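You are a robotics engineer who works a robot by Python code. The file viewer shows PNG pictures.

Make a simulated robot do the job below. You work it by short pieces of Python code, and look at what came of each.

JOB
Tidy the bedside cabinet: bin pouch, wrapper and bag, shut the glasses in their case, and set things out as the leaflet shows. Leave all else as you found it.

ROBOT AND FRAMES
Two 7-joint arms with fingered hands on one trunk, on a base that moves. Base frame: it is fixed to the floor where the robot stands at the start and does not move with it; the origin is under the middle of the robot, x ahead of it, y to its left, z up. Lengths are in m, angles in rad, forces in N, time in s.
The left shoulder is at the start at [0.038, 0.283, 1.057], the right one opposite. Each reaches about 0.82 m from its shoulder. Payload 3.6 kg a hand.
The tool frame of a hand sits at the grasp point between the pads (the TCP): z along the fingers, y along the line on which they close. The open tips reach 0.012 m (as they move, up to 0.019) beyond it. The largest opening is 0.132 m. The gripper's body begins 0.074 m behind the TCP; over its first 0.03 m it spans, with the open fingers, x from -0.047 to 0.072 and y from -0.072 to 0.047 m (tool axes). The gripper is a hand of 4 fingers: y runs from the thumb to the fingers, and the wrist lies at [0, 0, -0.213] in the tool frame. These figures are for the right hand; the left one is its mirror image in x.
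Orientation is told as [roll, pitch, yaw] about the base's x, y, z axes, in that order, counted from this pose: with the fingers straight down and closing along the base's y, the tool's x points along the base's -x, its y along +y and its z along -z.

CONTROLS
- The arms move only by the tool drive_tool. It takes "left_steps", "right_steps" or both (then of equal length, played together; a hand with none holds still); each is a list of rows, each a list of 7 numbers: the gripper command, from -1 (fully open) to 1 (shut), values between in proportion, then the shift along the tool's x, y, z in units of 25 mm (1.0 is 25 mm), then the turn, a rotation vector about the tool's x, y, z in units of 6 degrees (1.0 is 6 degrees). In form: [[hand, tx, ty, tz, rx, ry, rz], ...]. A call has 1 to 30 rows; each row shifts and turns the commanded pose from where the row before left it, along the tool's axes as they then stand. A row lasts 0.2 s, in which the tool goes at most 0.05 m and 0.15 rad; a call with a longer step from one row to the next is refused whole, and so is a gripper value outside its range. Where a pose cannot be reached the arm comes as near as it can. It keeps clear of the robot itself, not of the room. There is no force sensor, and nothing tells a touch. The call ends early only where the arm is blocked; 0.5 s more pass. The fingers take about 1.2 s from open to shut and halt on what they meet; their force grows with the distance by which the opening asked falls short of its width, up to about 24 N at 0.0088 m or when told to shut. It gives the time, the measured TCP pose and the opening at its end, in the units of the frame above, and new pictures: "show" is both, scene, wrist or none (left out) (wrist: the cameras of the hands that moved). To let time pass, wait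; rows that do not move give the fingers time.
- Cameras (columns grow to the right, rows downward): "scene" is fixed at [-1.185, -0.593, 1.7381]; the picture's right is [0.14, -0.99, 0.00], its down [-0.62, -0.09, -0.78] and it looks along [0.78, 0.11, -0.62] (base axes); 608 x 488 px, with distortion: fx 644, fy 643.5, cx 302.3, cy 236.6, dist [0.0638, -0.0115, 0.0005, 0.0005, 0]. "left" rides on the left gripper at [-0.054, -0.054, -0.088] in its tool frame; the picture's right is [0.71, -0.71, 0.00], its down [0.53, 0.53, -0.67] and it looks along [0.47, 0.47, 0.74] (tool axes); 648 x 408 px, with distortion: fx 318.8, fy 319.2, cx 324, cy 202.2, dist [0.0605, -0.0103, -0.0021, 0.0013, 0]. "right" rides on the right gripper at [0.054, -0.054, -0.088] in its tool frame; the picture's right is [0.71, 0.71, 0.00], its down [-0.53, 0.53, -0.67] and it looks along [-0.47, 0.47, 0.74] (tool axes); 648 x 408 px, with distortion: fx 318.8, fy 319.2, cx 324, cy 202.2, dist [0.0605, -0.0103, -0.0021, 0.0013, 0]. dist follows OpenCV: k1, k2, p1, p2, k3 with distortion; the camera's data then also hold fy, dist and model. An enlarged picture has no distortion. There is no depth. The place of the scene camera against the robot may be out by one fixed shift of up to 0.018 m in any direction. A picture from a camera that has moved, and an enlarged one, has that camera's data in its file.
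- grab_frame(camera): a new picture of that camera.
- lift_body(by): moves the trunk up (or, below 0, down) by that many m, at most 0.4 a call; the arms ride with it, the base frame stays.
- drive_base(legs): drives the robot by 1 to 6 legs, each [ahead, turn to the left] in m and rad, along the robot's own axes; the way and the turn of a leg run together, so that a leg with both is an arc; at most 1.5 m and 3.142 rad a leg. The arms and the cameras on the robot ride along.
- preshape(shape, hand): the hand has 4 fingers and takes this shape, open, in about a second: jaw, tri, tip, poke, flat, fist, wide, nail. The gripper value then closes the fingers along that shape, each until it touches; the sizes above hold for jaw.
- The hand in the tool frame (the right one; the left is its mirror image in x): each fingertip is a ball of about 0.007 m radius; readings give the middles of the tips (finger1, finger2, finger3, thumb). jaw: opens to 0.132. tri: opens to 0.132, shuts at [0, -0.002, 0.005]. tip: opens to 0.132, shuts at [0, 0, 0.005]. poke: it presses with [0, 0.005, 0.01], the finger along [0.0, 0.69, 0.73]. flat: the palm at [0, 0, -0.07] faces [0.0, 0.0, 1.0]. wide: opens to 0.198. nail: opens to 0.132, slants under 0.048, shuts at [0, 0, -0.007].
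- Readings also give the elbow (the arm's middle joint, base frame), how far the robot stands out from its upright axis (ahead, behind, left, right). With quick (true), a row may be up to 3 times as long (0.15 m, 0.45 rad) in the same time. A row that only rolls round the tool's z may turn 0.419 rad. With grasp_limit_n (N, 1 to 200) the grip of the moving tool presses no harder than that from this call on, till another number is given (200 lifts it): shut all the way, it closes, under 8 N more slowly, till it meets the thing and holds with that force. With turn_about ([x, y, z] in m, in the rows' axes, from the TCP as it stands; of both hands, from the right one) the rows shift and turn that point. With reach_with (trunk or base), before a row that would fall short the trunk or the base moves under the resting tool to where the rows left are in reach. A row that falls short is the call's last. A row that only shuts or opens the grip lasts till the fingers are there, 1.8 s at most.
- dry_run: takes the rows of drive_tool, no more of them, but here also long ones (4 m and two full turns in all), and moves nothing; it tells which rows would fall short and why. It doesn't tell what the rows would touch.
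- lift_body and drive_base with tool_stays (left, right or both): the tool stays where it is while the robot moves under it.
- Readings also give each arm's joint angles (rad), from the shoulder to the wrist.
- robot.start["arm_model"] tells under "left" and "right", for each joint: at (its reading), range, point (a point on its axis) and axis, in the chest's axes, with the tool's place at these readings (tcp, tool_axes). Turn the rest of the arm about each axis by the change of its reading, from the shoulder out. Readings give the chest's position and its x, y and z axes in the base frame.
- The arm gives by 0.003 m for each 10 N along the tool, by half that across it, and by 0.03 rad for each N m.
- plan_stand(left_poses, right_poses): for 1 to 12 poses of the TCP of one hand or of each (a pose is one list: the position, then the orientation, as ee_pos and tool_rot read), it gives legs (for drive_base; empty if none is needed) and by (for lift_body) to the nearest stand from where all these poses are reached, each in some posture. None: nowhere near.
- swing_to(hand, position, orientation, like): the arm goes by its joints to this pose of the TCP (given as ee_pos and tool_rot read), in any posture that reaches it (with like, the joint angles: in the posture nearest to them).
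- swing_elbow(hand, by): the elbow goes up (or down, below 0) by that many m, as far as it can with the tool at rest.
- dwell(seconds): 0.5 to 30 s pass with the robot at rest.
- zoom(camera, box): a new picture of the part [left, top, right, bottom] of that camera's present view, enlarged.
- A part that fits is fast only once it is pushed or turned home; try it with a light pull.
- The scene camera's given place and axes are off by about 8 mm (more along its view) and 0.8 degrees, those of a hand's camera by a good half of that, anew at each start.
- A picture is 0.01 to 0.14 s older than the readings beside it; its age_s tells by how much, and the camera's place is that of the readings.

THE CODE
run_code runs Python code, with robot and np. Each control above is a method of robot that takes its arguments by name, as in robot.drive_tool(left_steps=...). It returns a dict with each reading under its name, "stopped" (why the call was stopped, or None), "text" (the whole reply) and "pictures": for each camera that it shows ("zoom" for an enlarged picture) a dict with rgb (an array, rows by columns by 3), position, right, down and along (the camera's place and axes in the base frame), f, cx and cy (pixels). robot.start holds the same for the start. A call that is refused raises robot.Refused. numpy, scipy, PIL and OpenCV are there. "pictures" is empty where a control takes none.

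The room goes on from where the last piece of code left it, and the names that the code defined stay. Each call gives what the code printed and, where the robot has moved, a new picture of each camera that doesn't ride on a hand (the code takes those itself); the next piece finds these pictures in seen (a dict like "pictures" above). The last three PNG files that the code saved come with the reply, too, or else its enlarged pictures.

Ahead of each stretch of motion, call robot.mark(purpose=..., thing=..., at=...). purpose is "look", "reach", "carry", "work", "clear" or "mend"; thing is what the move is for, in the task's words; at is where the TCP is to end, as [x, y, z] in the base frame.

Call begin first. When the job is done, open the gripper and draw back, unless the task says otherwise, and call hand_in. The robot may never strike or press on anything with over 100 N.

Request:
begin()

```text
The code runs in /workdir/runs/start0.
time_s: 0.0
left_ee_pos: [0.372, 0.191, 0.5925]
left_tool_rot: [0.0, 0.002, 0.0]
left_grip_width: 0.1319
left_shape: jaw
left_fingertips: [[-0.073, 0.0001, 0.0048], [-0.0005, 0.0732, 0.0049], [0.0729, -0.0007, 0.004], [0.0009, -0.0737, 0.0052]]
left_joint angles: [0.161, -0.173, -0.086, 1.761, -0.171, -1.854, 1.67]
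left_elbow: [0.0894, 0.2252, 0.7548]
right_ee_pos: [0.4113, -0.1692, 0.6875]
right_tool_rot: [0.001, 0.0, -0.001]
right_grip_width: 0.1319
right_shape: jaw
right_fingertips: [[0.0723, -0.0004, 0.0048], [0.0003, 0.072, 0.005], [-0.0722, 0.0002, 0.0051], [-0.0004, -0.0731, 0.0052]]
right_joint angles: [0.763, 0.616, -0.869, 1.841, 0.932, -1.738, -0.469]
right_elbow: [0.2613, -0.4133, 0.8686]
trunk travel left (down, up): [-0.334, 0.341]
robot x, y, heading: [0.0049, 0.0011, -0.002]
stands out: [0.491, 0.25, 0.347, 0.485]
chest position: [0.0161, -0.0005, 1.0578]
chest axes: [[0.9974, 0.0, -0.0725], [0.0, 1.0, 0.0], [0.0725, 0.0, 0.9974]]
at 0 s; pictures: scene
```

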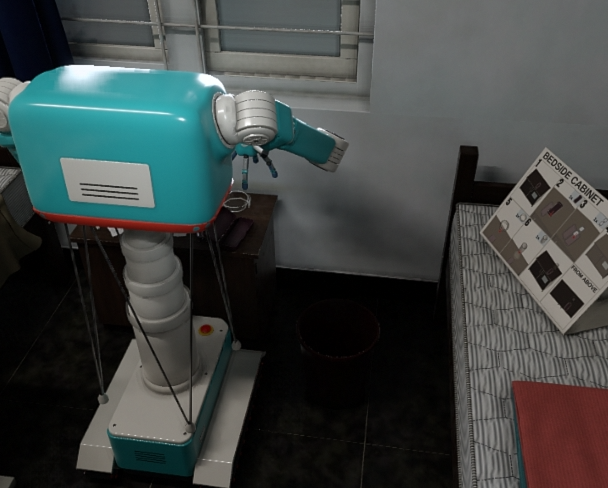

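```python
from PIL import Image
import cv2, json
print(robot.start.keys())
print(robot.start['text'])
print(robot.start['arm_model'])
def save(p,name,scale=1,gamma=1.0):
    a=p['rgb'] if isinstance(p,dict) else p
    if gamma!=1: a=(255*(a/255.)**gamma).astype(np.uint8)
    im=Image.fromarray(a)
    if scale!=1: im=im.resize((int(im.width*scale),int(im.height*scale)),Image.LANCZOS)
    im.save(name)
L0=robot.grab_frame(camera='left')['pictures']['left']
R0=robot.grab_frame(camera='right')['pictures']['right']
save(L0,'L0.png',2,0.7);save(R0,'R0.png',2,0.7)
z=robot.zoom(camera='scene',box=[470,140,608,340])
print(z['text'])
Z=z['pictures']['zoom']; print(Z['rgb'].shape, {k:v for k,v in Z.items() if k!='rgb'})
save(Z,'leaf.png',2)
```

```text
dict_keys(['stopped', 'text', 'time_s', 'left_ee_pos', 'left_tool_rot', 'left_grip_width', 'left_shape', 'left_fingertips', 'left_joint angles', 'left_elbow', 'right_ee_pos', 'right_tool_rot', 'right_grip_width', 'right_shape', 'right_fingertips', 'right_joint angles', 'right_elbow', 'trunk travel left (down, up)', 'robot x, y, heading', 'stands out', 'chest position', 'chest axes', 'pictures', 'arm_model'])
time_s: 0.0
left_ee_pos: [0.372, 0.191, 0.5925]
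left_tool_rot: [0.0, 0.002, 0.0]
left_grip_width: 0.1319
left_shape: jaw
left_fingertips: [[-0.073, 0.0001, 0.0048], [-0.0005, 0.0732, 0.0049], [0.0729, -0.0007, 0.004], [0.0009, -0.0737, 0.0052]]
left_joint angles: [0.161, -0.173, -0.086, 1.761, -0.171, -1.854, 1.67]
left_elbow: [0.0894, 0.2252, 0.7548]
right_ee_pos: [0.4113, -0.1692, 0.6875]
right_tool_rot: [0.001, 0.0, -0.001]
right_grip_width: 0.1319
right_shape: jaw
right_fingertips: [[0.0723, -0.0004, 0.0048], [0.0003, 0.072, 0.005], [-0.0722, 0.0002, 0.0051], [-0.0004, -0.0731, 0.0052]]
right_joint angles: [0.763, 0.616, -0.869, 1.841, 0.932, -1.738, -0.469]
right_elbow: [0.2613, -0.4133, 0.8686]
trunk travel left (down, up): [-0.334, 0.341]
robot x, y, heading: [0.0049, 0.0011, -0.002]
stands out: [0.491, 0.25, 0.347, 0.485]
chest position: [0.0161, -0.0005, 1.0578]
chest axes: [[0.9974, 0.0, -0.0725], [0.0, 1.0, 0.0], [0.0725, 0.0, 0.9974]]
{'left': {'at': [0.16074, -0.17331, -0.08587, 1.76051, -0.17157, -1.85424, 1.67098], 'range': [[-1.15192, 2.96706], [-0.40143, 2.56563], [-2.56563, 2.56563], [0.03491, 2.51327], [-2.86234, 2.86234], [-2.00713, 2.00713], [-3.00197, 3.00197]], 'point': [[0.0191, 0.2146, 0.0014], [0.0223, 0.2826, 0.0017], [0.0357, 0.2661, -0.0895], [0.0955, 0.2239, -0.2973], [0.1909, 0.2093, -0.2922], [0.3735, 0.1905, -0.224], [0.3775, 0.1905, -0.2789]], 'axis': [[0.0002, -0.9553, -0.2955], [0.987, -0.0473, 0.1536], [-0.1432, 0.1758, 0.974], [-0.1575, -0.9756, 0.1529], [-0.9325, 0.096, -0.3481], [-0.0997, -0.995, -0.0072], [-0.0724, 0.0001, 0.9974]], 'slides': [False, False, False, False, False, False, False], 'tcp': [0.3889, 0.1905, -0.4363], 'tool_axes': [[-0.9974, 0.0, -0.0724], [0.0, 1.0, -0.0001], [0.0724, -0.0001, -0.9974]]}, 'right': {'at': [0.76271, 0.6161, -0.8683, 1.84132, 0.93201, -1.73748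, -0.46897], 'range': [[-1.15192, 2.96706], [-0.40143, 2.56563], [-2.56563, 2.56563], [0.03491, 2.51327], [-2.86234, 2.86234], [-2.00713, 2.00713], [-3.00197, 3.00197]], 'point': [[0.0191, -0.2146, 0.0015], [0.033, -0.2809, 0.0068], [0.0945, -0.3278, -0.046], [0.2564, -0.4144, -0.1678], [0.3196, -0.3413, -0.1651], [0.4043, -0.1691, -0.1264], [0.4084, -0.1691, -0.1812]], 'axis': [[-0.0002, -0.9553, 0.2955], [-0.7225, -0.2042, -0.6605], [0.657, -0.5001, -0.5641], [0.4124, -0.3879, 0.8243], [0.4326, 0.8797, 0.1976], [0.8896, -0.4521, 0.0654], [0.073, -0.0005, -0.9973]], 'slides': [False, False, False, False, False, False, False], 'tcp': [0.4199, -0.1692, -0.3387], 'tool_axes': [[-0.9973, 0.0002, -0.073], [0.0002, 1.0, -0.0005], [0.073, -0.0005, -0.9973]]}}
2.44 times; it has an f, cx and cy of its own
(486, 608, 3) {'position': array([-1.185 , -0.593 ,  1.7381]), 'right': array([ 0.1428, -0.9898,  0.    ]), 'down': array([-0.6155, -0.0888, -0.7831]), 'along': array([ 0.7751,  0.1118, -0.6218]), 'f': 1574.4, 'cx': -159.1, 'cy': 235.0, 'age_s': 0.122}
at 0 s; pictures: L0.png, R0.png, leaf.png
```

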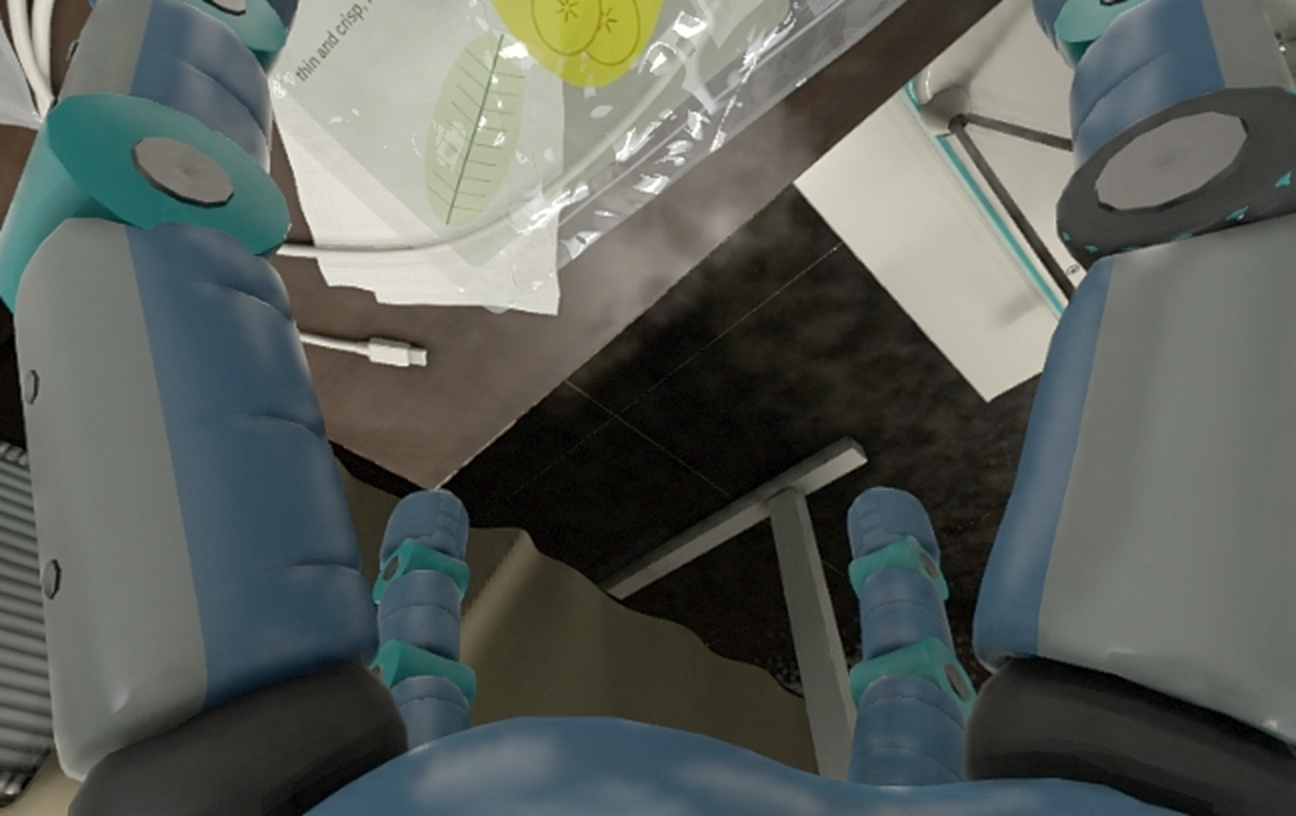

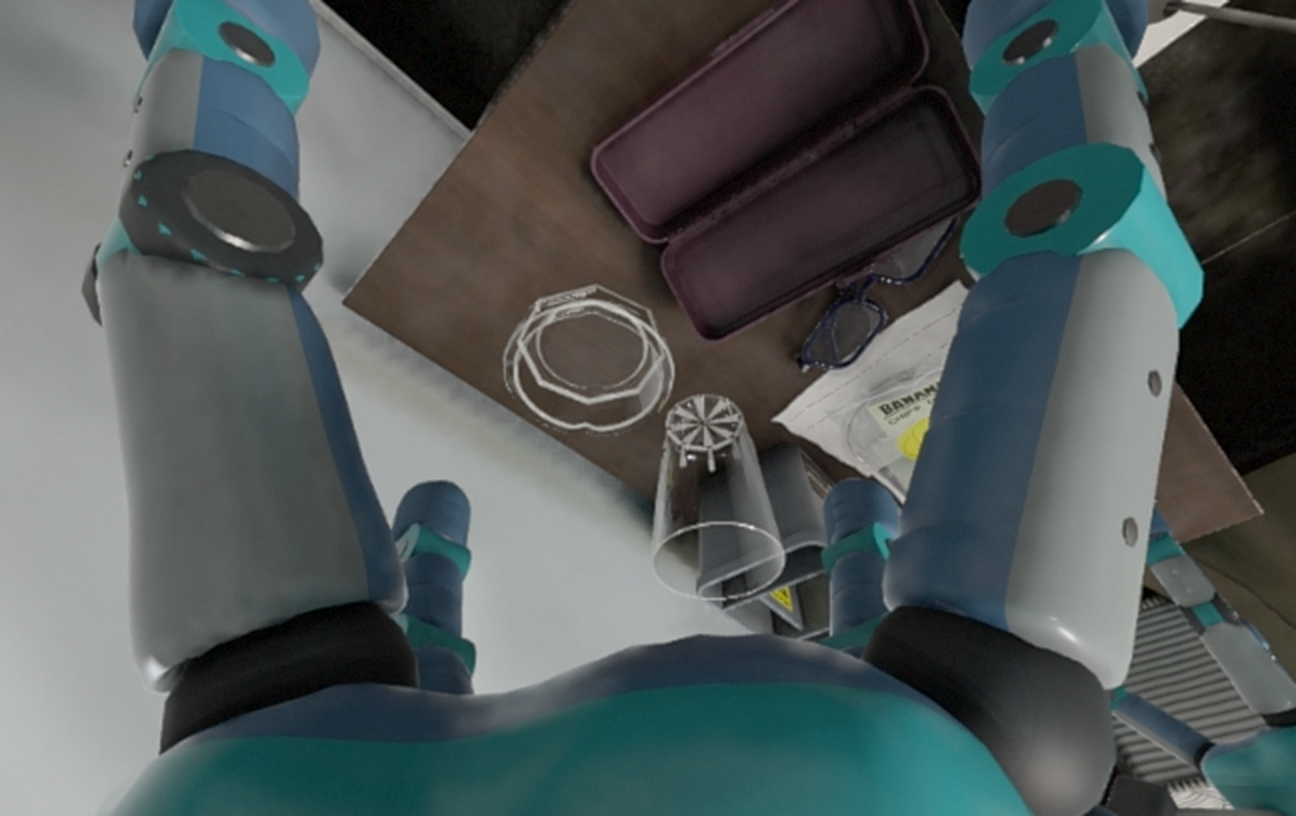

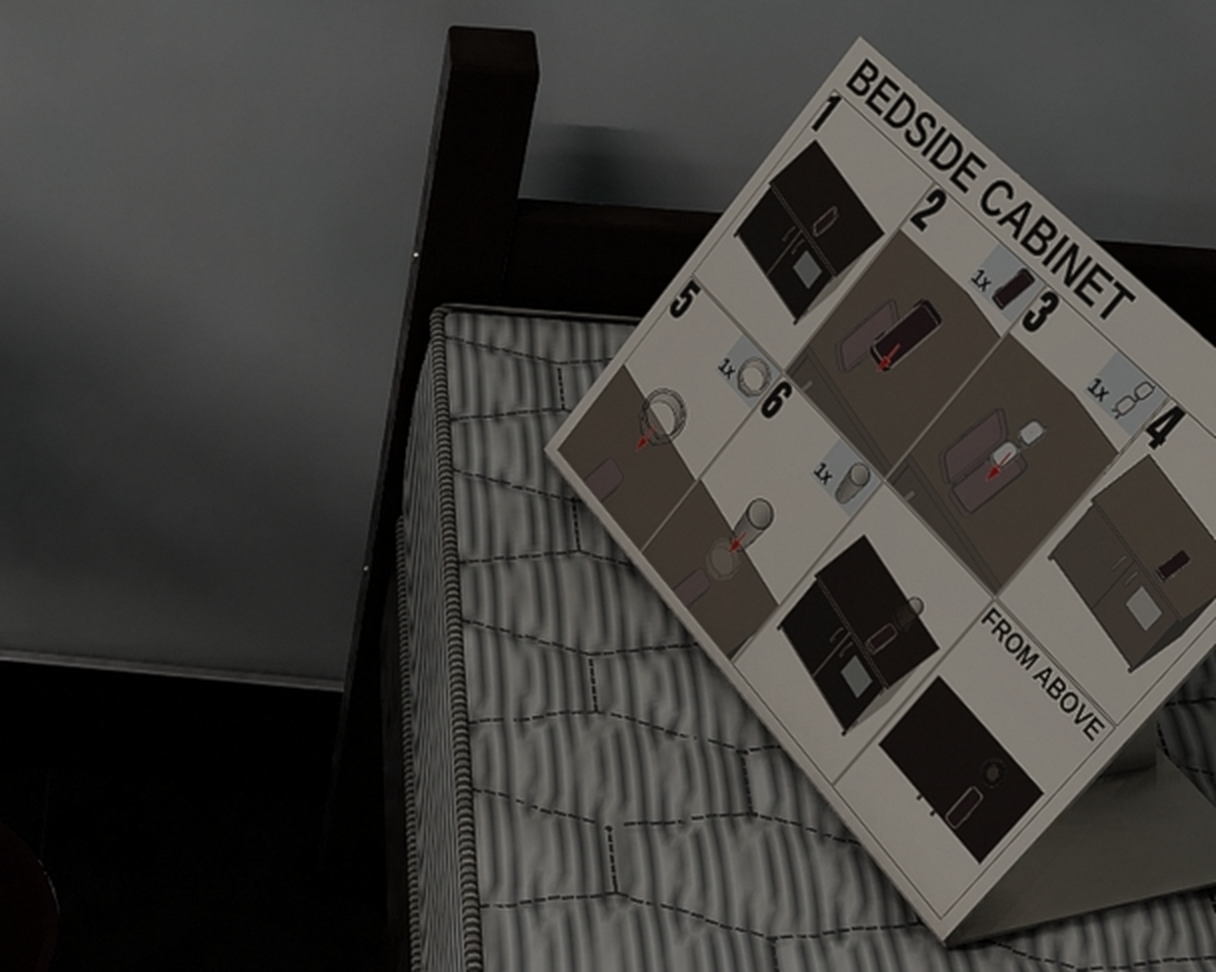

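```python
S0=robot.grab_frame(camera='scene')['pictures']['scene']
print({k:v for k,v in S0.items() if k!='rgb'})
print({k:v for k,v in L0.items() if k!='rgb'})
def ray(p,u,v):
    if 'dist' in p and p['dist'] is not None:
        K=np.array([[p['f'],0,p['cx']],[0,p.get('fy',p['f']),p['cy']],[0,0,1.]])
        x,y=cv2.undistortPoints(np.array([[[u,v]]],float),K,np.array(p['dist'],float))[0,0]
    else: x,y=(u-p['cx'])/p['f'],(v-p['cy'])/p.get('fy',p['f'])
    d=np.array(p['along'])+x*np.array(p['right'])+y*np.array(p['down'])
    return np.array(p['position']),d/np.linalg.norm(d)
def onz(p,u,v,z):
    o,d=ray(p,u,v); return o+d*(z-o[2])/d[2]
def proj(p,P):
    P=np.asarray(P,float); sh=P.shape[:-1]; Q=P.reshape(-1,3)-np.array(p['position'])
    zc=Q@np.array(p['along']); x=Q@np.array(p['right'])/zc; y=Q@np.array(p['down'])/zc
    if 'dist' in p and p['dist'] is not None:
        k1,k2,p1,p2,k3=p['dist']; r2=x*x+y*y; r2=np.minimum(r2,3.5); f=1+k1*r2+k2*r2**2+k3*r2**3
        x,y=x*f+2*p1*x*y+p2*(r2+2*x*x), y*f+p1*(r2+2*y*y)+2*p2*x*y
    uv=np.stack([p['cx']+p['f']*x,p['cy']+p.get('fy',p['f'])*y],-1)
    uv[zc<=0]=-1e4
    return uv.reshape(sh+(2,))
def tri(*obs):
    A=np.zeros((3,3));b=np.zeros(3);rs=[]
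    for p,u,v in obs:
        o,d=ray(p,u,v);M=np.eye(3)-np.outer(d,d);A+=M;b+=M@o;rs.append((o,M))
    X=np.linalg.solve(A,b)
    return X,[round(float(np.linalg.norm(M@(X-o))),4) for o,M in rs]
def zoom(cam,box): return robot.zoom(camera=cam,box=list(map(int,box)))['pictures']['zoom']
# leaflet corners
tiles=[]
for bx in [(475,140,575,220),(508,140,608,220),(475,190,575,270),(508,190,608,270),(508,255,608,335),(490,230,590,310)]:
    tiles.append([zoom('scene',bx) for i in range(3)])
def dirs(p,uv): return np.array([ray(p,*q)[1] for q in uv])
# corners in Z(2x) coordinates: TL, BL, BR, and point on the right edge
TL=np.array([862,37])/2;BL=np.array([545,452])/2;BR=np.array([947,946])/2
print(tiles[0][0]['rgb'].shape,tiles[0][0]['f'])
# TR from intersection of top edge & right edge
def line(a,b): return np.cross([*a,1],[*b,1])
t=np.cross(line(TL,np.array([1216,342])/2),line(BR,np.array([1216,650])/2));TR=t[:2]/t[2];print(TR)
W,H=1800,1300
Hm=cv2.getPerspectiveTransform(np.float32([[0,0],[W,0],[W,H],[0,H]]),np.float32([TL,TR,BR,BL]))
g=np.stack(np.meshgrid(np.arange(W),np.arange(H)),-1).astype(np.float32)
uv=cv2.perspectiveTransform(g.reshape(1,-1,2),Hm).reshape(H,W,2)
D=np.array(Z['along'])+((uv[...,0]-Z['cx'])/Z['f'])[...,None]*np.array(Z['right'])+((uv[...,1]-Z['cy'])/Z['f'])[...,None]*np.array(Z['down'])
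P=D+np.array(Z['position'])
acc=np.zeros((H,W,3));w=np.zeros((H,W))
for ts in tiles:
    for t in ts:
        q=proj(t,P).astype(np.float32);h_,w_=t['rgb'].shape[:2]
        m=(q[...,0]>2)&(q[...,0]<w_-3)&(q[...,1]>2)&(q[...,1]<h_-3)
        im=cv2.remap(t['rgb'],q[...,0],q[...,1],cv2.INTER_CUBIC).astype(float)
        acc+=im*m[...,None];w+=m
LF=acc/np.maximum(w,1)[...,None]
LF8=(255*np.clip(LF/LF.max()*1.05,0,1)**0.65).astype(np.uint8)
save(LF8,'leaf.png')
```

```text
{'position': array([-1.185 , -0.593 ,  1.7381]), 'right': array([ 0.1428, -0.9898,  0.    ]), 'down': array([-0.6155, -0.0888, -0.7831]), 'along': array([ 0.7751,  0.1118, -0.6218]), 'f': 644.0, 'cx': 302.3, 'cy': 236.6, 'fy': 643.5, 'dist': array([ 0.0638, -0.0115,  0.0005,  0.0005,  0.    ]), 'model': 'radial', 'age_s': 0.122}
{'position': array([0.4263, 0.1366, 0.6792]), 'right': array([-0.7064, -0.7078,  0.0008]), 'down': array([-0.526 ,  0.5256,  0.6686]), 'along': array([-0.4737,  0.4719, -0.7436]), 'f': 318.8, 'cx': 324.0, 'cy': 202.2, 'fy': 319.2, 'dist': array([ 0.0605, -0.0103, -0.0021,  0.0013,  0.    ]), 'model': 'radial', 'age_s': 0.111}
(486, 608, 3) 3936.0
[686.49318896 238.62831252]
at 0 s; pictures: leaf.png
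```

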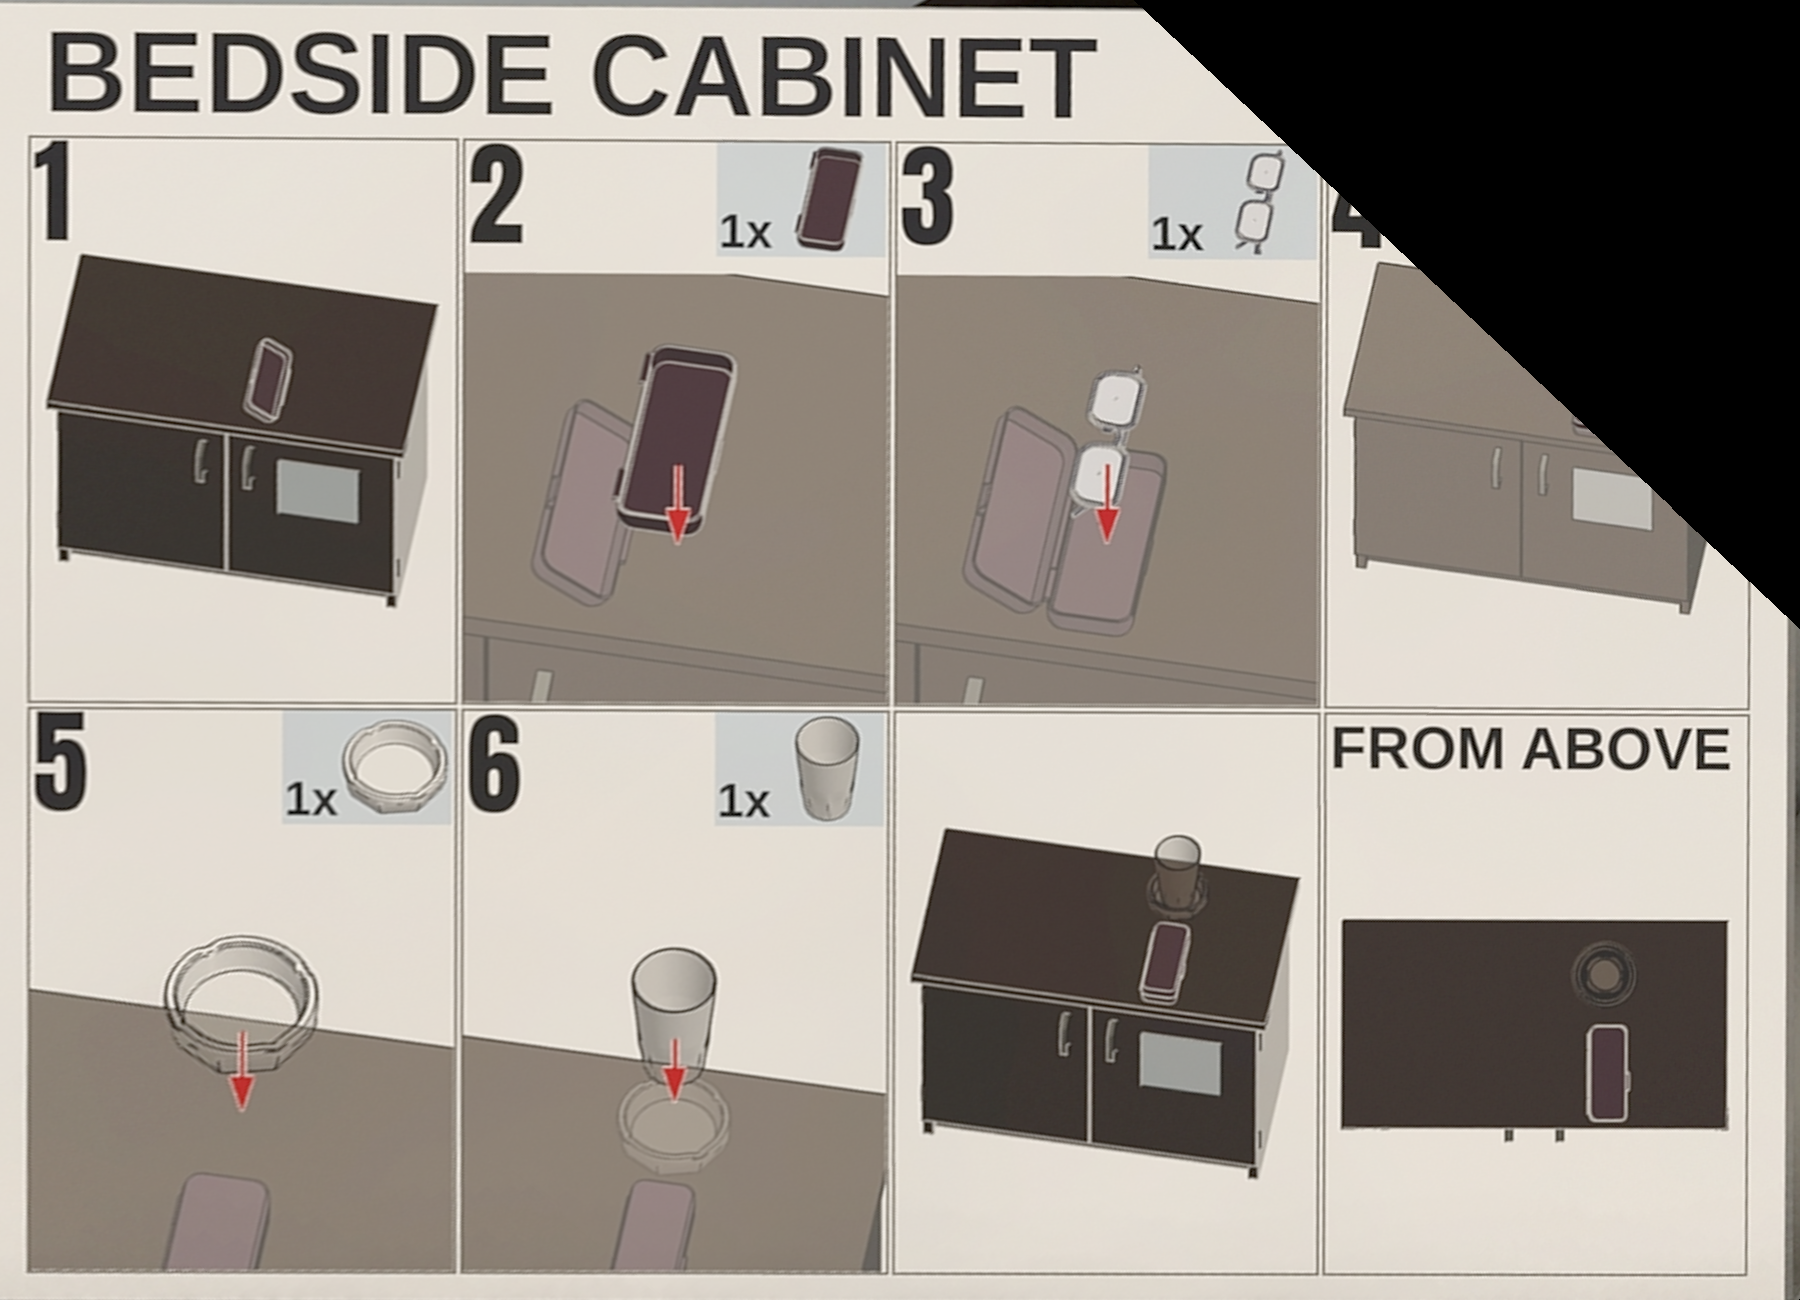

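```python
save(LF8[700:1280,890:1760],'leaf2.png',2,0.8)
def avgzoom(cam,box,n=4):
    ps=[zoom(cam,box) for i in range(n)]
    p=dict(ps[0]); p['rgb']=np.mean([q['rgb'] for q in ps],0).round().astype(np.uint8); return p
ZA=avgzoom('scene',(190,160,300,270)); save(ZA,'za.png',2,0.5)
ZB=avgzoom('scene',(0,140,400,460)); save(ZB,'zb.png',2.4,0.45)
```

```text
at 0 s; pictures: leaf2.png, za.png, zb.png
```

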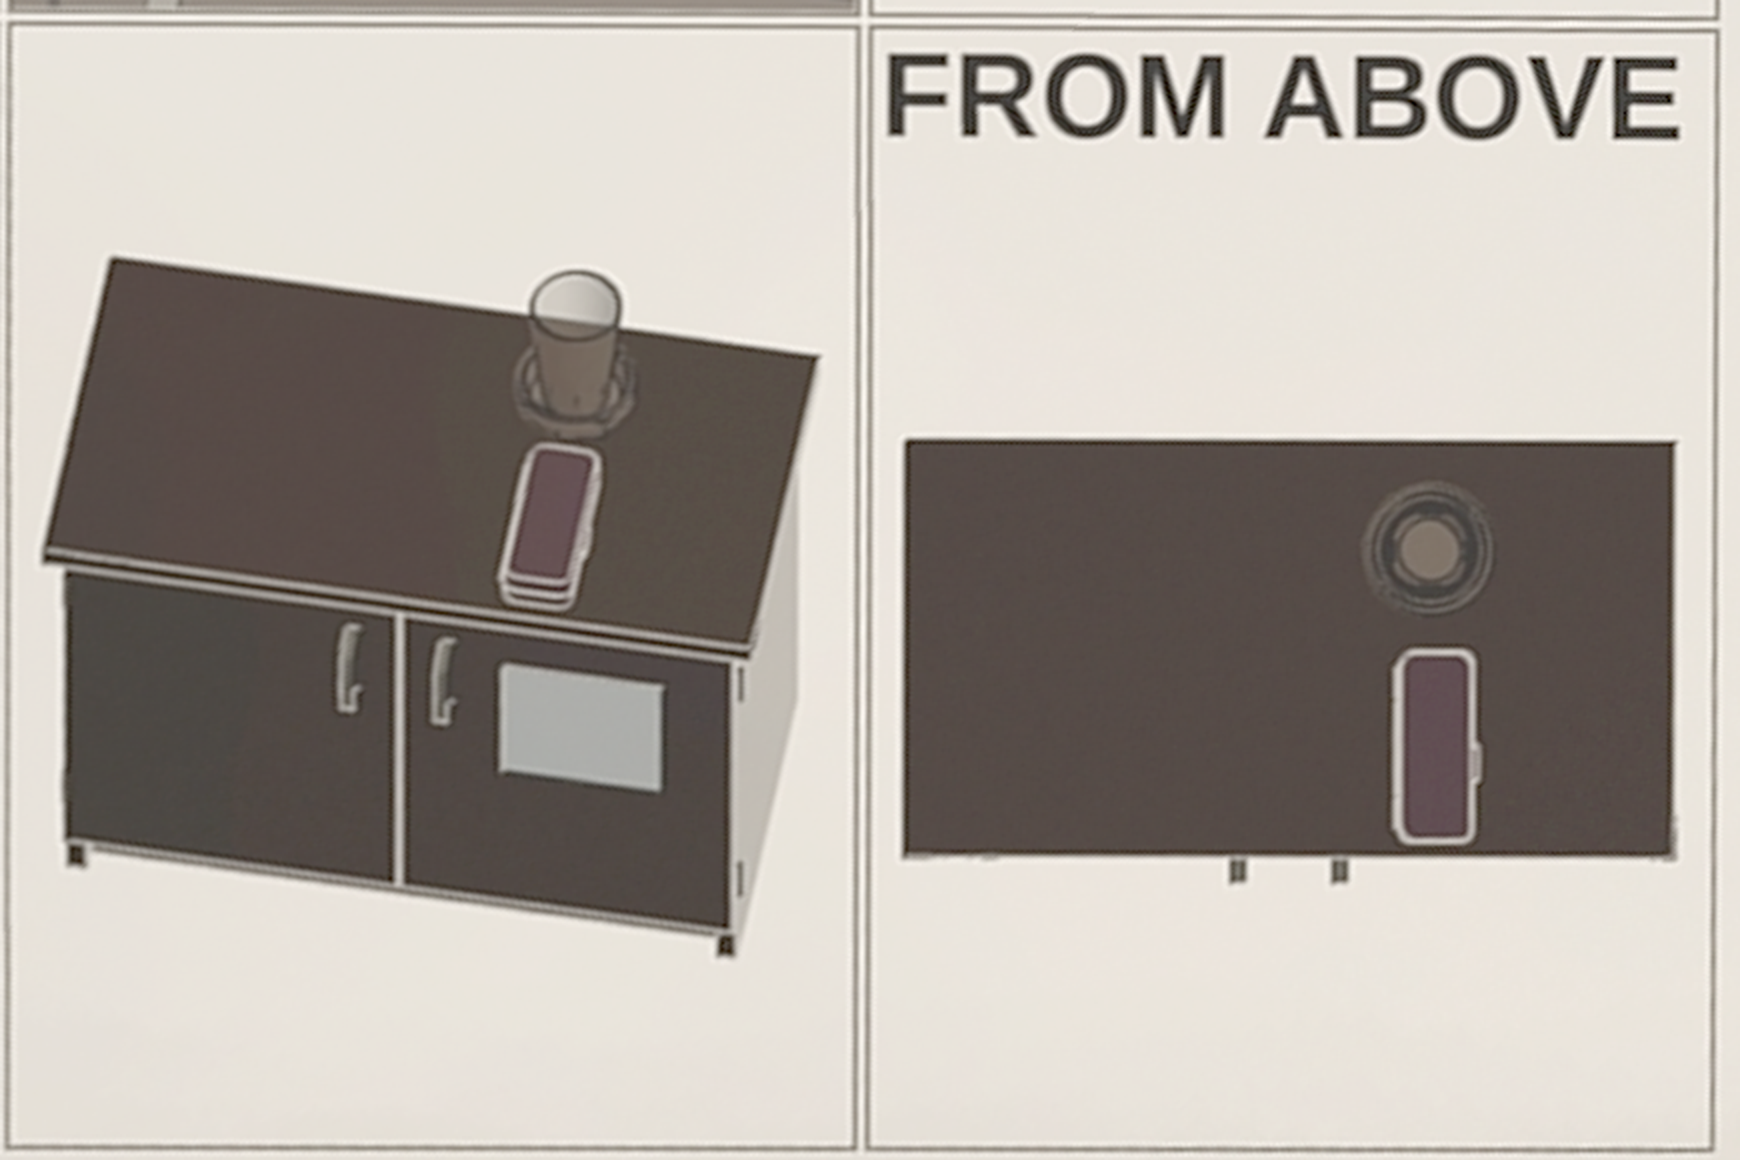

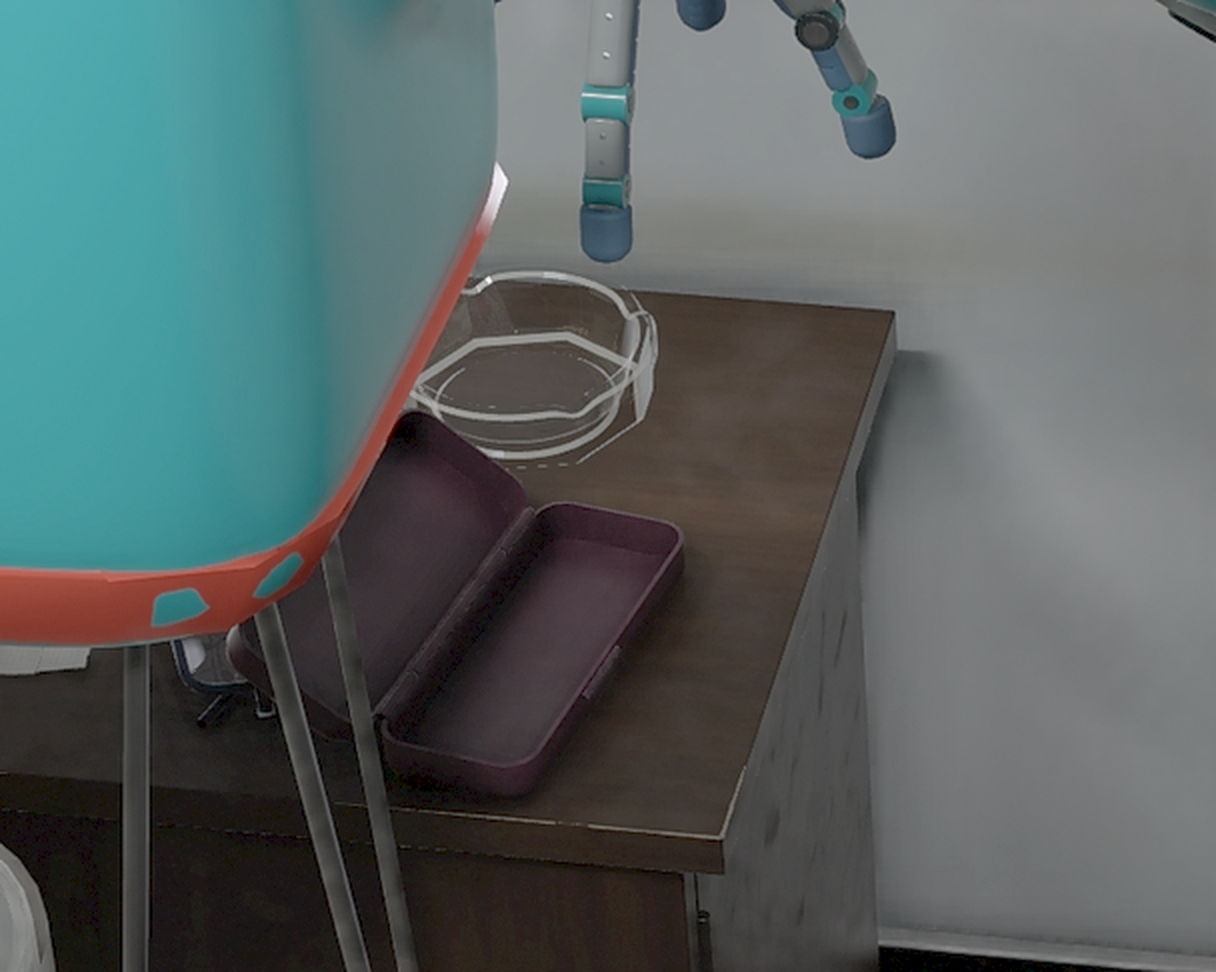

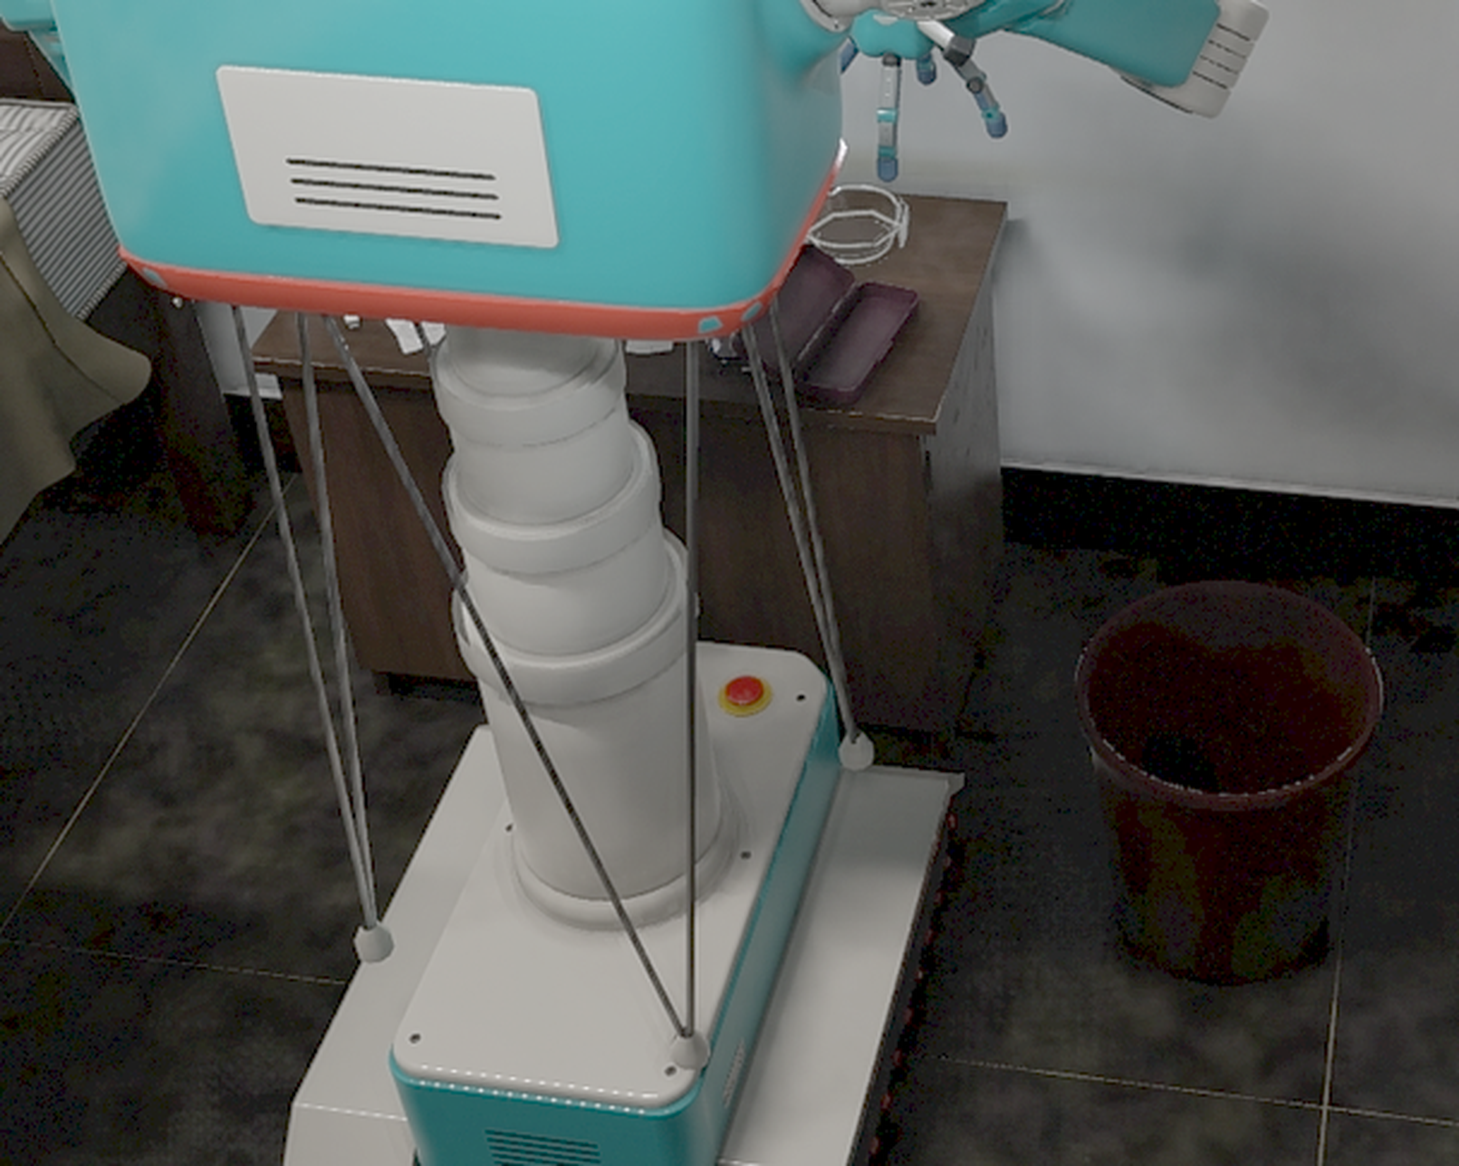

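```python
print('BR',tri((ZA,895/2,311/2),(R0,343/2,300/2)))
print('FL',tri((L0,436/2,488/2),(R0,1264/2,514/2),(ZB,252/2.4,357/2.4)))
print('FL',tri((L0,436/2,488/2),(R0,1264/2,514/2)))
for zt in (0.45,0.46,0.47,0.48):
    print(zt,onz(ZA,895/2,311/2,zt),onz(ZA,724/2,838/2,zt),onz(ZB,252/2.4,357/2.4,zt),onz(R0,343/2,300/2,zt),onz(L0,436/2,488/2,zt))
def ortho(p,z,xr=(0.2,0.72),yr=(-0.4,0.44),res=0.0006,gamma=0.7,grid=0.05,name=None):
    xs=np.arange(xr[1],xr[0],-res);ys=np.arange(yr[1],yr[0],-res)
    Y,X=np.meshgrid(ys,xs);P=np.stack([X,Y,np.full_like(X,z)],-1)
    q=proj(p,P).astype(np.float32)
    im=cv2.remap(p['rgb'],q[...,0],q[...,1],cv2.INTER_CUBIC)
    im=(255*(im/255.)**gamma).astype(np.uint8)
    if grid:
        ov=im.copy()
        for x in np.arange(np.ceil(xr[0]/grid)*grid,xr[1],grid):
            r=int(round((xr[1]-x)/res));cv2.line(ov,(0,r),(im.shape[1],r),(0,255,255),1);cv2.putText(im,'%.2f'%x,(2,r-2),0,0.5,(255,255,0),1);cv2.putText(ov,'%.2f'%x,(2,r-2),0,0.5,(255,255,0),1)
        for y in np.arange(np.ceil(yr[0]/grid)*grid,yr[1],grid):
            c=int(round((yr[1]-y)/res));cv2.line(ov,(c,0),(c,im.shape[0]),(0,255,255),1);cv2.putText(im,'%.2f'%y,(c+2,14),0,0.5,(255,255,0),1);cv2.putText(ov,'%.2f'%y,(c+2,14),0,0.5,(255,255,0),1)
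        im=cv2.addWeighted(im,0.75,ov,0.25,0)
    if name: Image.fromarray(im).save(name)
    return im
```

```text
BR (array([ 0.66841319, -0.21853955,  0.42046731]), [0.0187, 0.0187])
FL (array([0.31652518, 0.3830801 , 0.45550067]), [0.0139, 0.0067, 0.0136])
FL (array([0.3079681 , 0.4308059 , 0.43152062]), [0.0019, 0.0019])
0.45 [ 0.63897323 -0.24245296  0.45      ] [ 0.31107897 -0.23888767  0.45      ] [0.31048139 0.37045689 0.45      ] [ 0.63341254 -0.2035989   0.45      ] [0.31854134 0.40692592 0.45      ]
0.46 [ 0.62481305 -0.24517438  0.46      ] [ 0.29946435 -0.24163678  0.46      ] [0.29887141 0.36297721 0.46      ] [ 0.62492824 -0.20422068  0.46      ] [0.32324285 0.39513159 0.46      ]
0.47 [ 0.61065287 -0.24789581  0.47      ] [ 0.28784973 -0.24438588  0.47      ] [0.28726143 0.35549754 0.47      ] [ 0.61644393 -0.20484246  0.47      ] [0.32794436 0.38333727 0.47      ]
0.48 [ 0.59649268 -0.25061724  0.48      ] [ 0.27623511 -0.24713499  0.48      ] [0.27565145 0.34801786 0.48      ] [ 0.60795963 -0.20546424  0.48      ] [0.33264588 0.37154294 0.48      ]
at 0 s; pictures: none, as the robot has not moved
```

```python
from scipy.spatial.transform import Rotation as Rot
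R00=np.diag([-1.,1,-1])
def Rof(rpy): return Rot.from_euler('xyz',rpy).as_matrix()@R00
def rpyof(R): return Rot.from_matrix(R@R00.T).as_euler('xyz')
st=robot.start
tips=np.array(st['right_ee_pos'])+np.array(st['right_fingertips'])@Rof(st['right_tool_rot']).T
print(tips); print(proj(ZA,tips)*2)
for c,p in (('left',L0),('right',R0)):
    t=np.array(st[c+'_ee_pos'])+np.array(st[c+'_fingertips'])@Rof(st[c+'_tool_rot']).T
    print(c,proj(p,t)*2)
def avgframe(cam,n=4):
    ps=[robot.grab_frame(camera=cam)['pictures'][cam] for i in range(n)]
    p=dict(ps[0]); p['rgb']=np.mean([q['rgb'] for q in ps],0).round().astype(np.uint8); return p
RZ1=avgzoom('right',(280,0,500,200),2); save(RZ1,'a.png',2,0.6)
RZ2=avgzoom('right',(300,140,500,330),2); save(RZ2,'b.png',2,0.6)
LZ1=avgzoom('left',(120,0,460,214),2); save(LZ1,'c.png',2,0.8)
```

```text
[[ 0.33899964 -0.1695229   0.6826996 ]
 [ 0.41107201 -0.09719477  0.682572  ]
 [ 0.48350017 -0.1690671   0.6824002 ]
 [ 0.41162691 -0.24229513  0.6822269 ]]
[[504.91713718 226.54467456]
 [345.85783596  93.29436296]
 [596.6603958   -1.11465085]
 [762.81069804 126.32224134]]
left [[ 246.35560187   73.82967011]
 [ 429.31149396  546.93169835]
 [ 866.09428188  549.9707715 ]
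 [1055.99925666   73.47008592]]
right [[1033.57845834   76.78577443]
 [ 859.37254322  540.02993965]
 [ 438.30571471  539.7490353 ]
 [ 258.10831594   75.30811046]]
at 0 s; pictures: a.png, b.png, c.png
```

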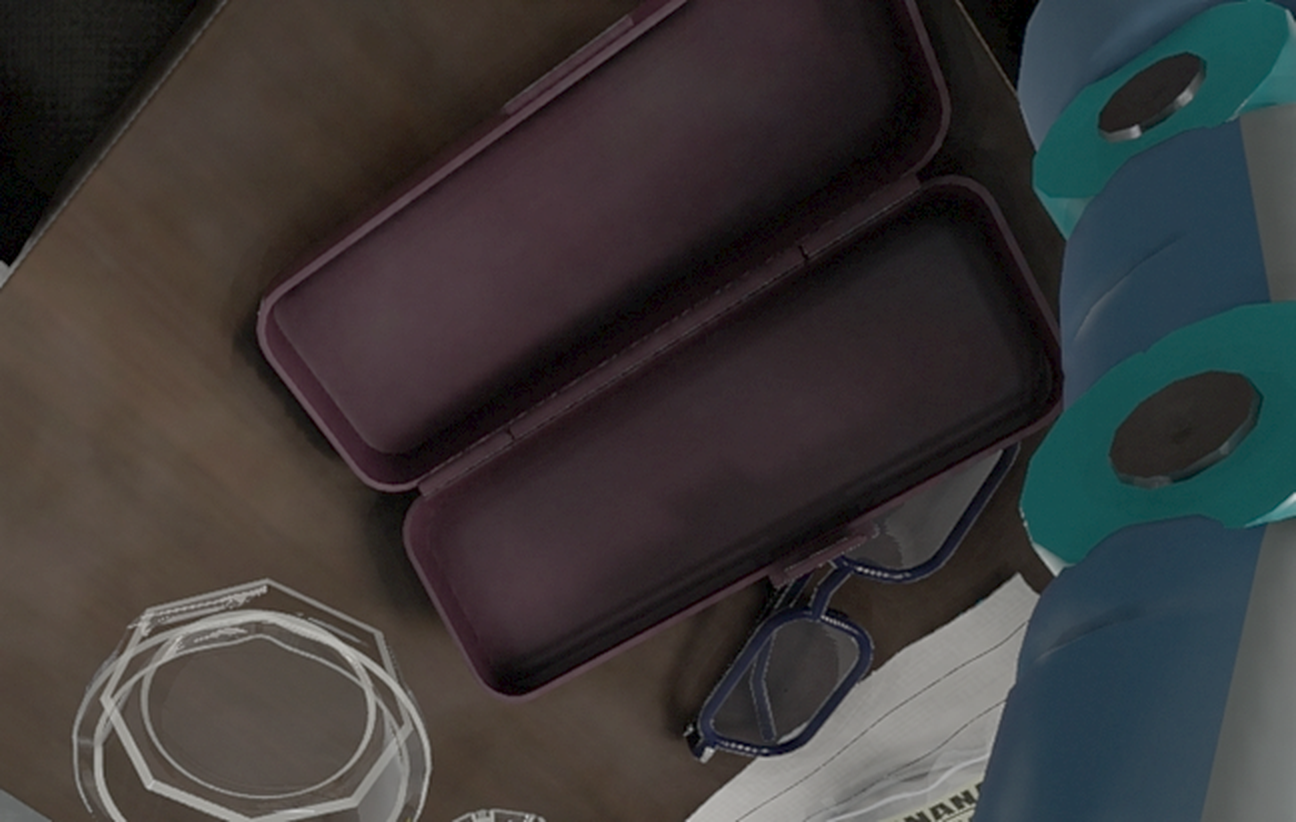

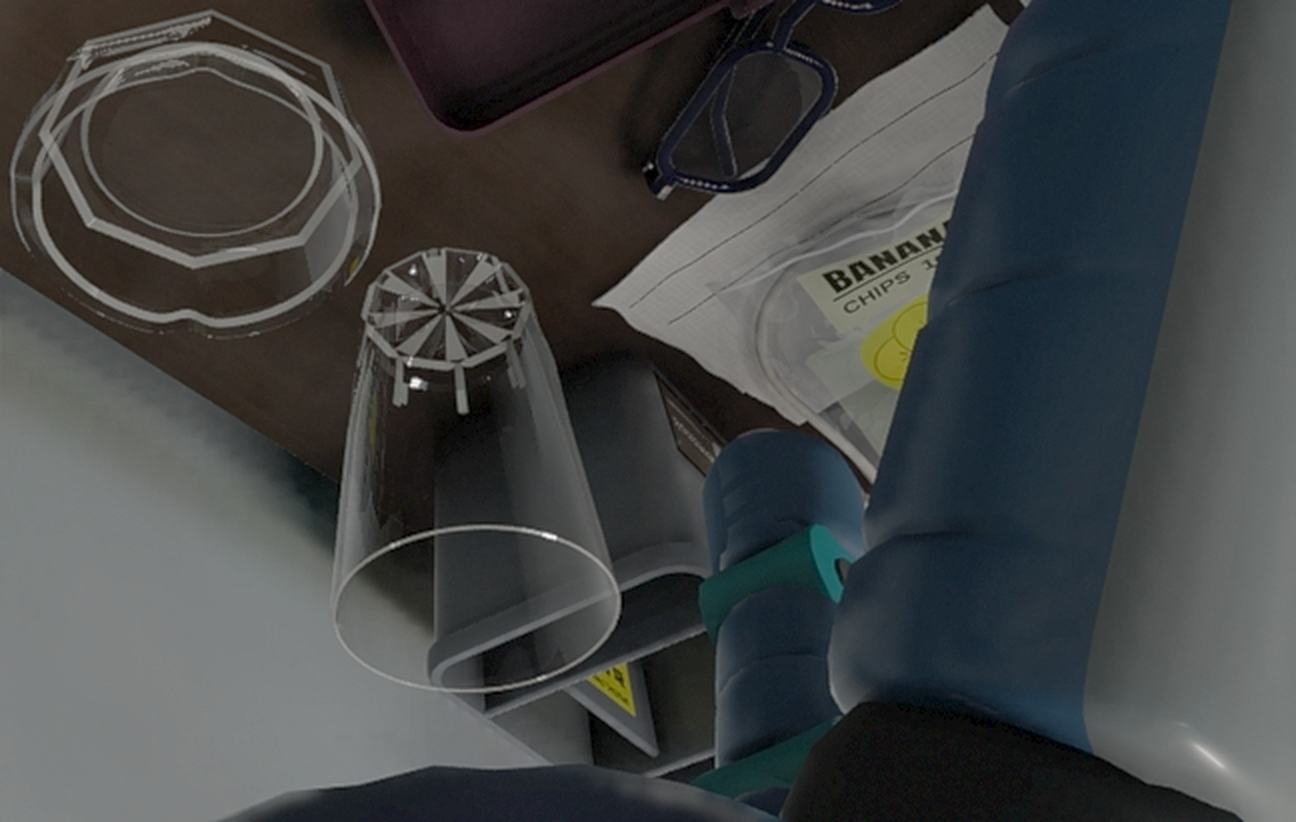

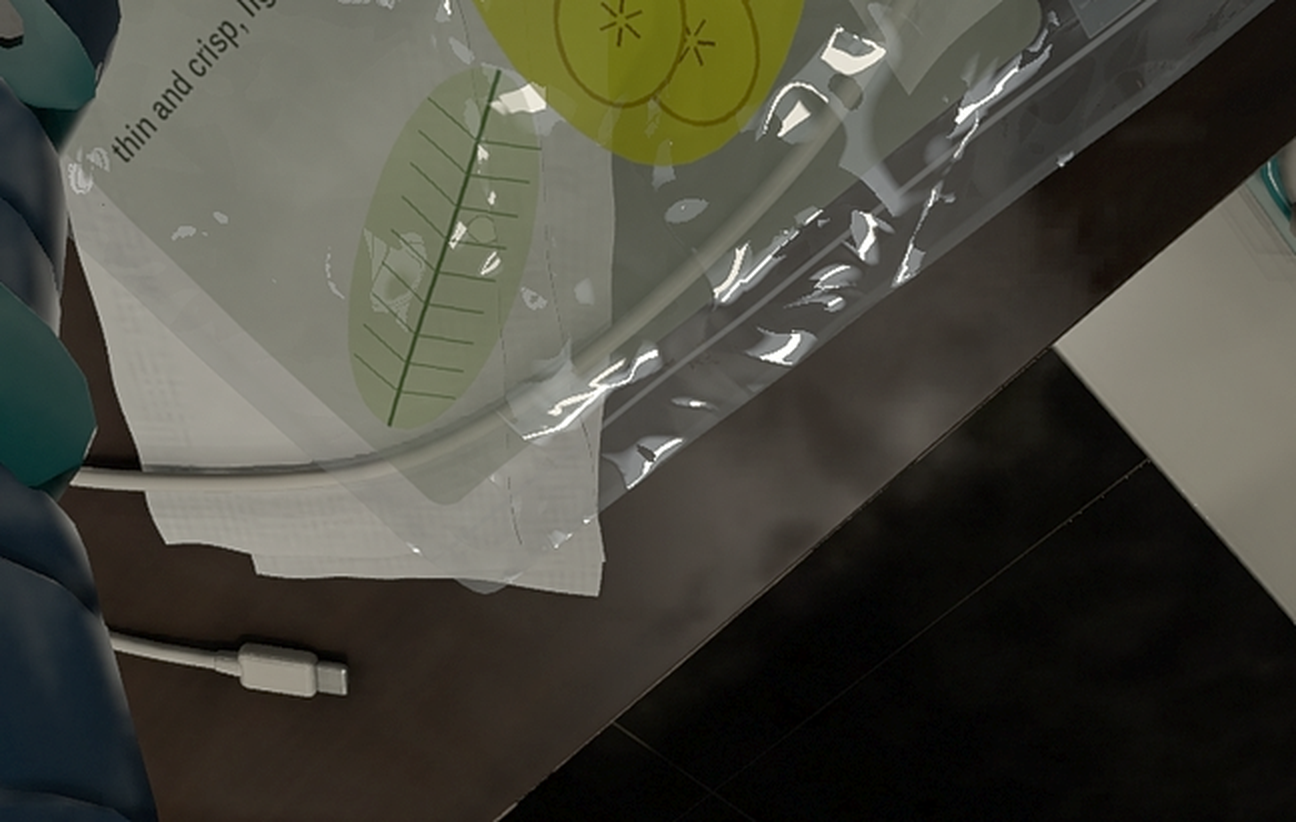

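```python
from scipy.optimize import least_squares
obs=np.array([[606,236],[702,5],[869,131]])/2; Pt=tips[[0,2,3]]
def adj(p,x):
    q=dict(p);Rr=Rot.from_rotvec(x[3:]).as_matrix()
    q['position']=np.array(p['position'])+x[:3]
    for k in('right','down','along'): q[k]=Rr@np.array(p[k])
    return q
def res(x): return np.r_[((proj(adj(ZA,x),Pt)-obs)/1.5).ravel(),x[:3]/0.012,x[3:]/0.01]
sx=least_squares(res,np.zeros(6)).x;print(sx,res(sx))
SC=lambda p:adj(p,sx)
print('BR',tri((SC(ZA),895/2,311/2),(R0,343/2,300/2)))
print('FL',tri((L0,436/2,488/2),(R0,1264/2,514/2),(SC(ZB),252/2.4,357/2.4)))
for zt in (0.43,0.44,0.45):
    print(zt,onz(SC(ZA),895/2,311/2,zt),onz(SC(ZA),724/2,838/2,zt),onz(SC(ZB),252/2.4,357/2.4,zt),onz(R0,343/2,300/2,zt),onz(L0,436/2,488/2,zt))
ortho(R0,0.44,name='a.png',yr=(-0.3,0.5));ortho(L0,0.44,name='b.png',yr=(-0.3,0.5))
# bin
for zr in (0.28,0.3,0.32):
    print(zr,[onz(SC(ZB),u/2.4,v/2.4,zr).round(3) for u,v in ((1076,690),(1383,695),(1230,581),(1230,808))])
print([onz(SC(ZB),u/2.4,v/2.4,0).round(3) for u,v in ((1115,915),(1330,915),(1222,984))])
```

```text
[ 0.00611313  0.00667745 -0.00147159  0.00850478  0.00139566  0.01281315] [ 1.07120109 -0.75033449 -0.5275675   0.05823295 -0.627379    0.69014805
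  0.5094275   0.55645395 -0.12263281  0.85047827  0.13956585  1.28131476]
BR (array([ 0.62728717, -0.20396806,  0.45715855]), [0.0001, 0.0001])
FL (array([0.31226906, 0.41455607, 0.44332301]), [0.0031, 0.0045, 0.0021])
0.43 [ 0.66555972 -0.19578     0.43      ] [ 0.33333098 -0.19628533  0.43      ] [0.33088819 0.42633275 0.43      ] [ 0.65038115 -0.20235534  0.43      ] [0.30913832 0.43051457 0.43      ]
0.44 [ 0.65144364 -0.19876893  0.44      ] [ 0.32175754 -0.1992704   0.44      ] [0.31933345 0.41858261 0.44      ] [ 0.64189685 -0.20297712  0.44      ] [0.31383983 0.41872024 0.44      ]
0.45 [ 0.63732757 -0.20175786  0.45      ] [ 0.31018411 -0.20225546  0.45      ] [0.30777871 0.41083247 0.45      ] [ 0.63341254 -0.2035989   0.45      ] [0.31854134 0.40692592 0.45      ]
0.28 [array([ 0.18 , -0.341,  0.28 ]), array([ 0.212, -0.596,  0.28 ]), array([ 0.329, -0.454,  0.28 ]), array([ 0.071, -0.483,  0.28 ])]
0.3 [array([ 0.161, -0.344,  0.3  ]), array([ 0.193, -0.596,  0.3  ]), array([ 0.308, -0.456,  0.3  ]), array([ 0.054, -0.485,  0.3  ])]
0.32 [array([ 0.142, -0.348,  0.32 ]), array([ 0.174, -0.596,  0.32 ]), array([ 0.288, -0.458,  0.32 ]), array([ 0.037, -0.486,  0.32 ])]
[array([ 0.171, -0.374,  0.   ]), array([ 0.2  , -0.567,  0.   ]), array([ 0.11 , -0.479,  0.   ])]
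at 0 s; pictures: a.png, b.png
```

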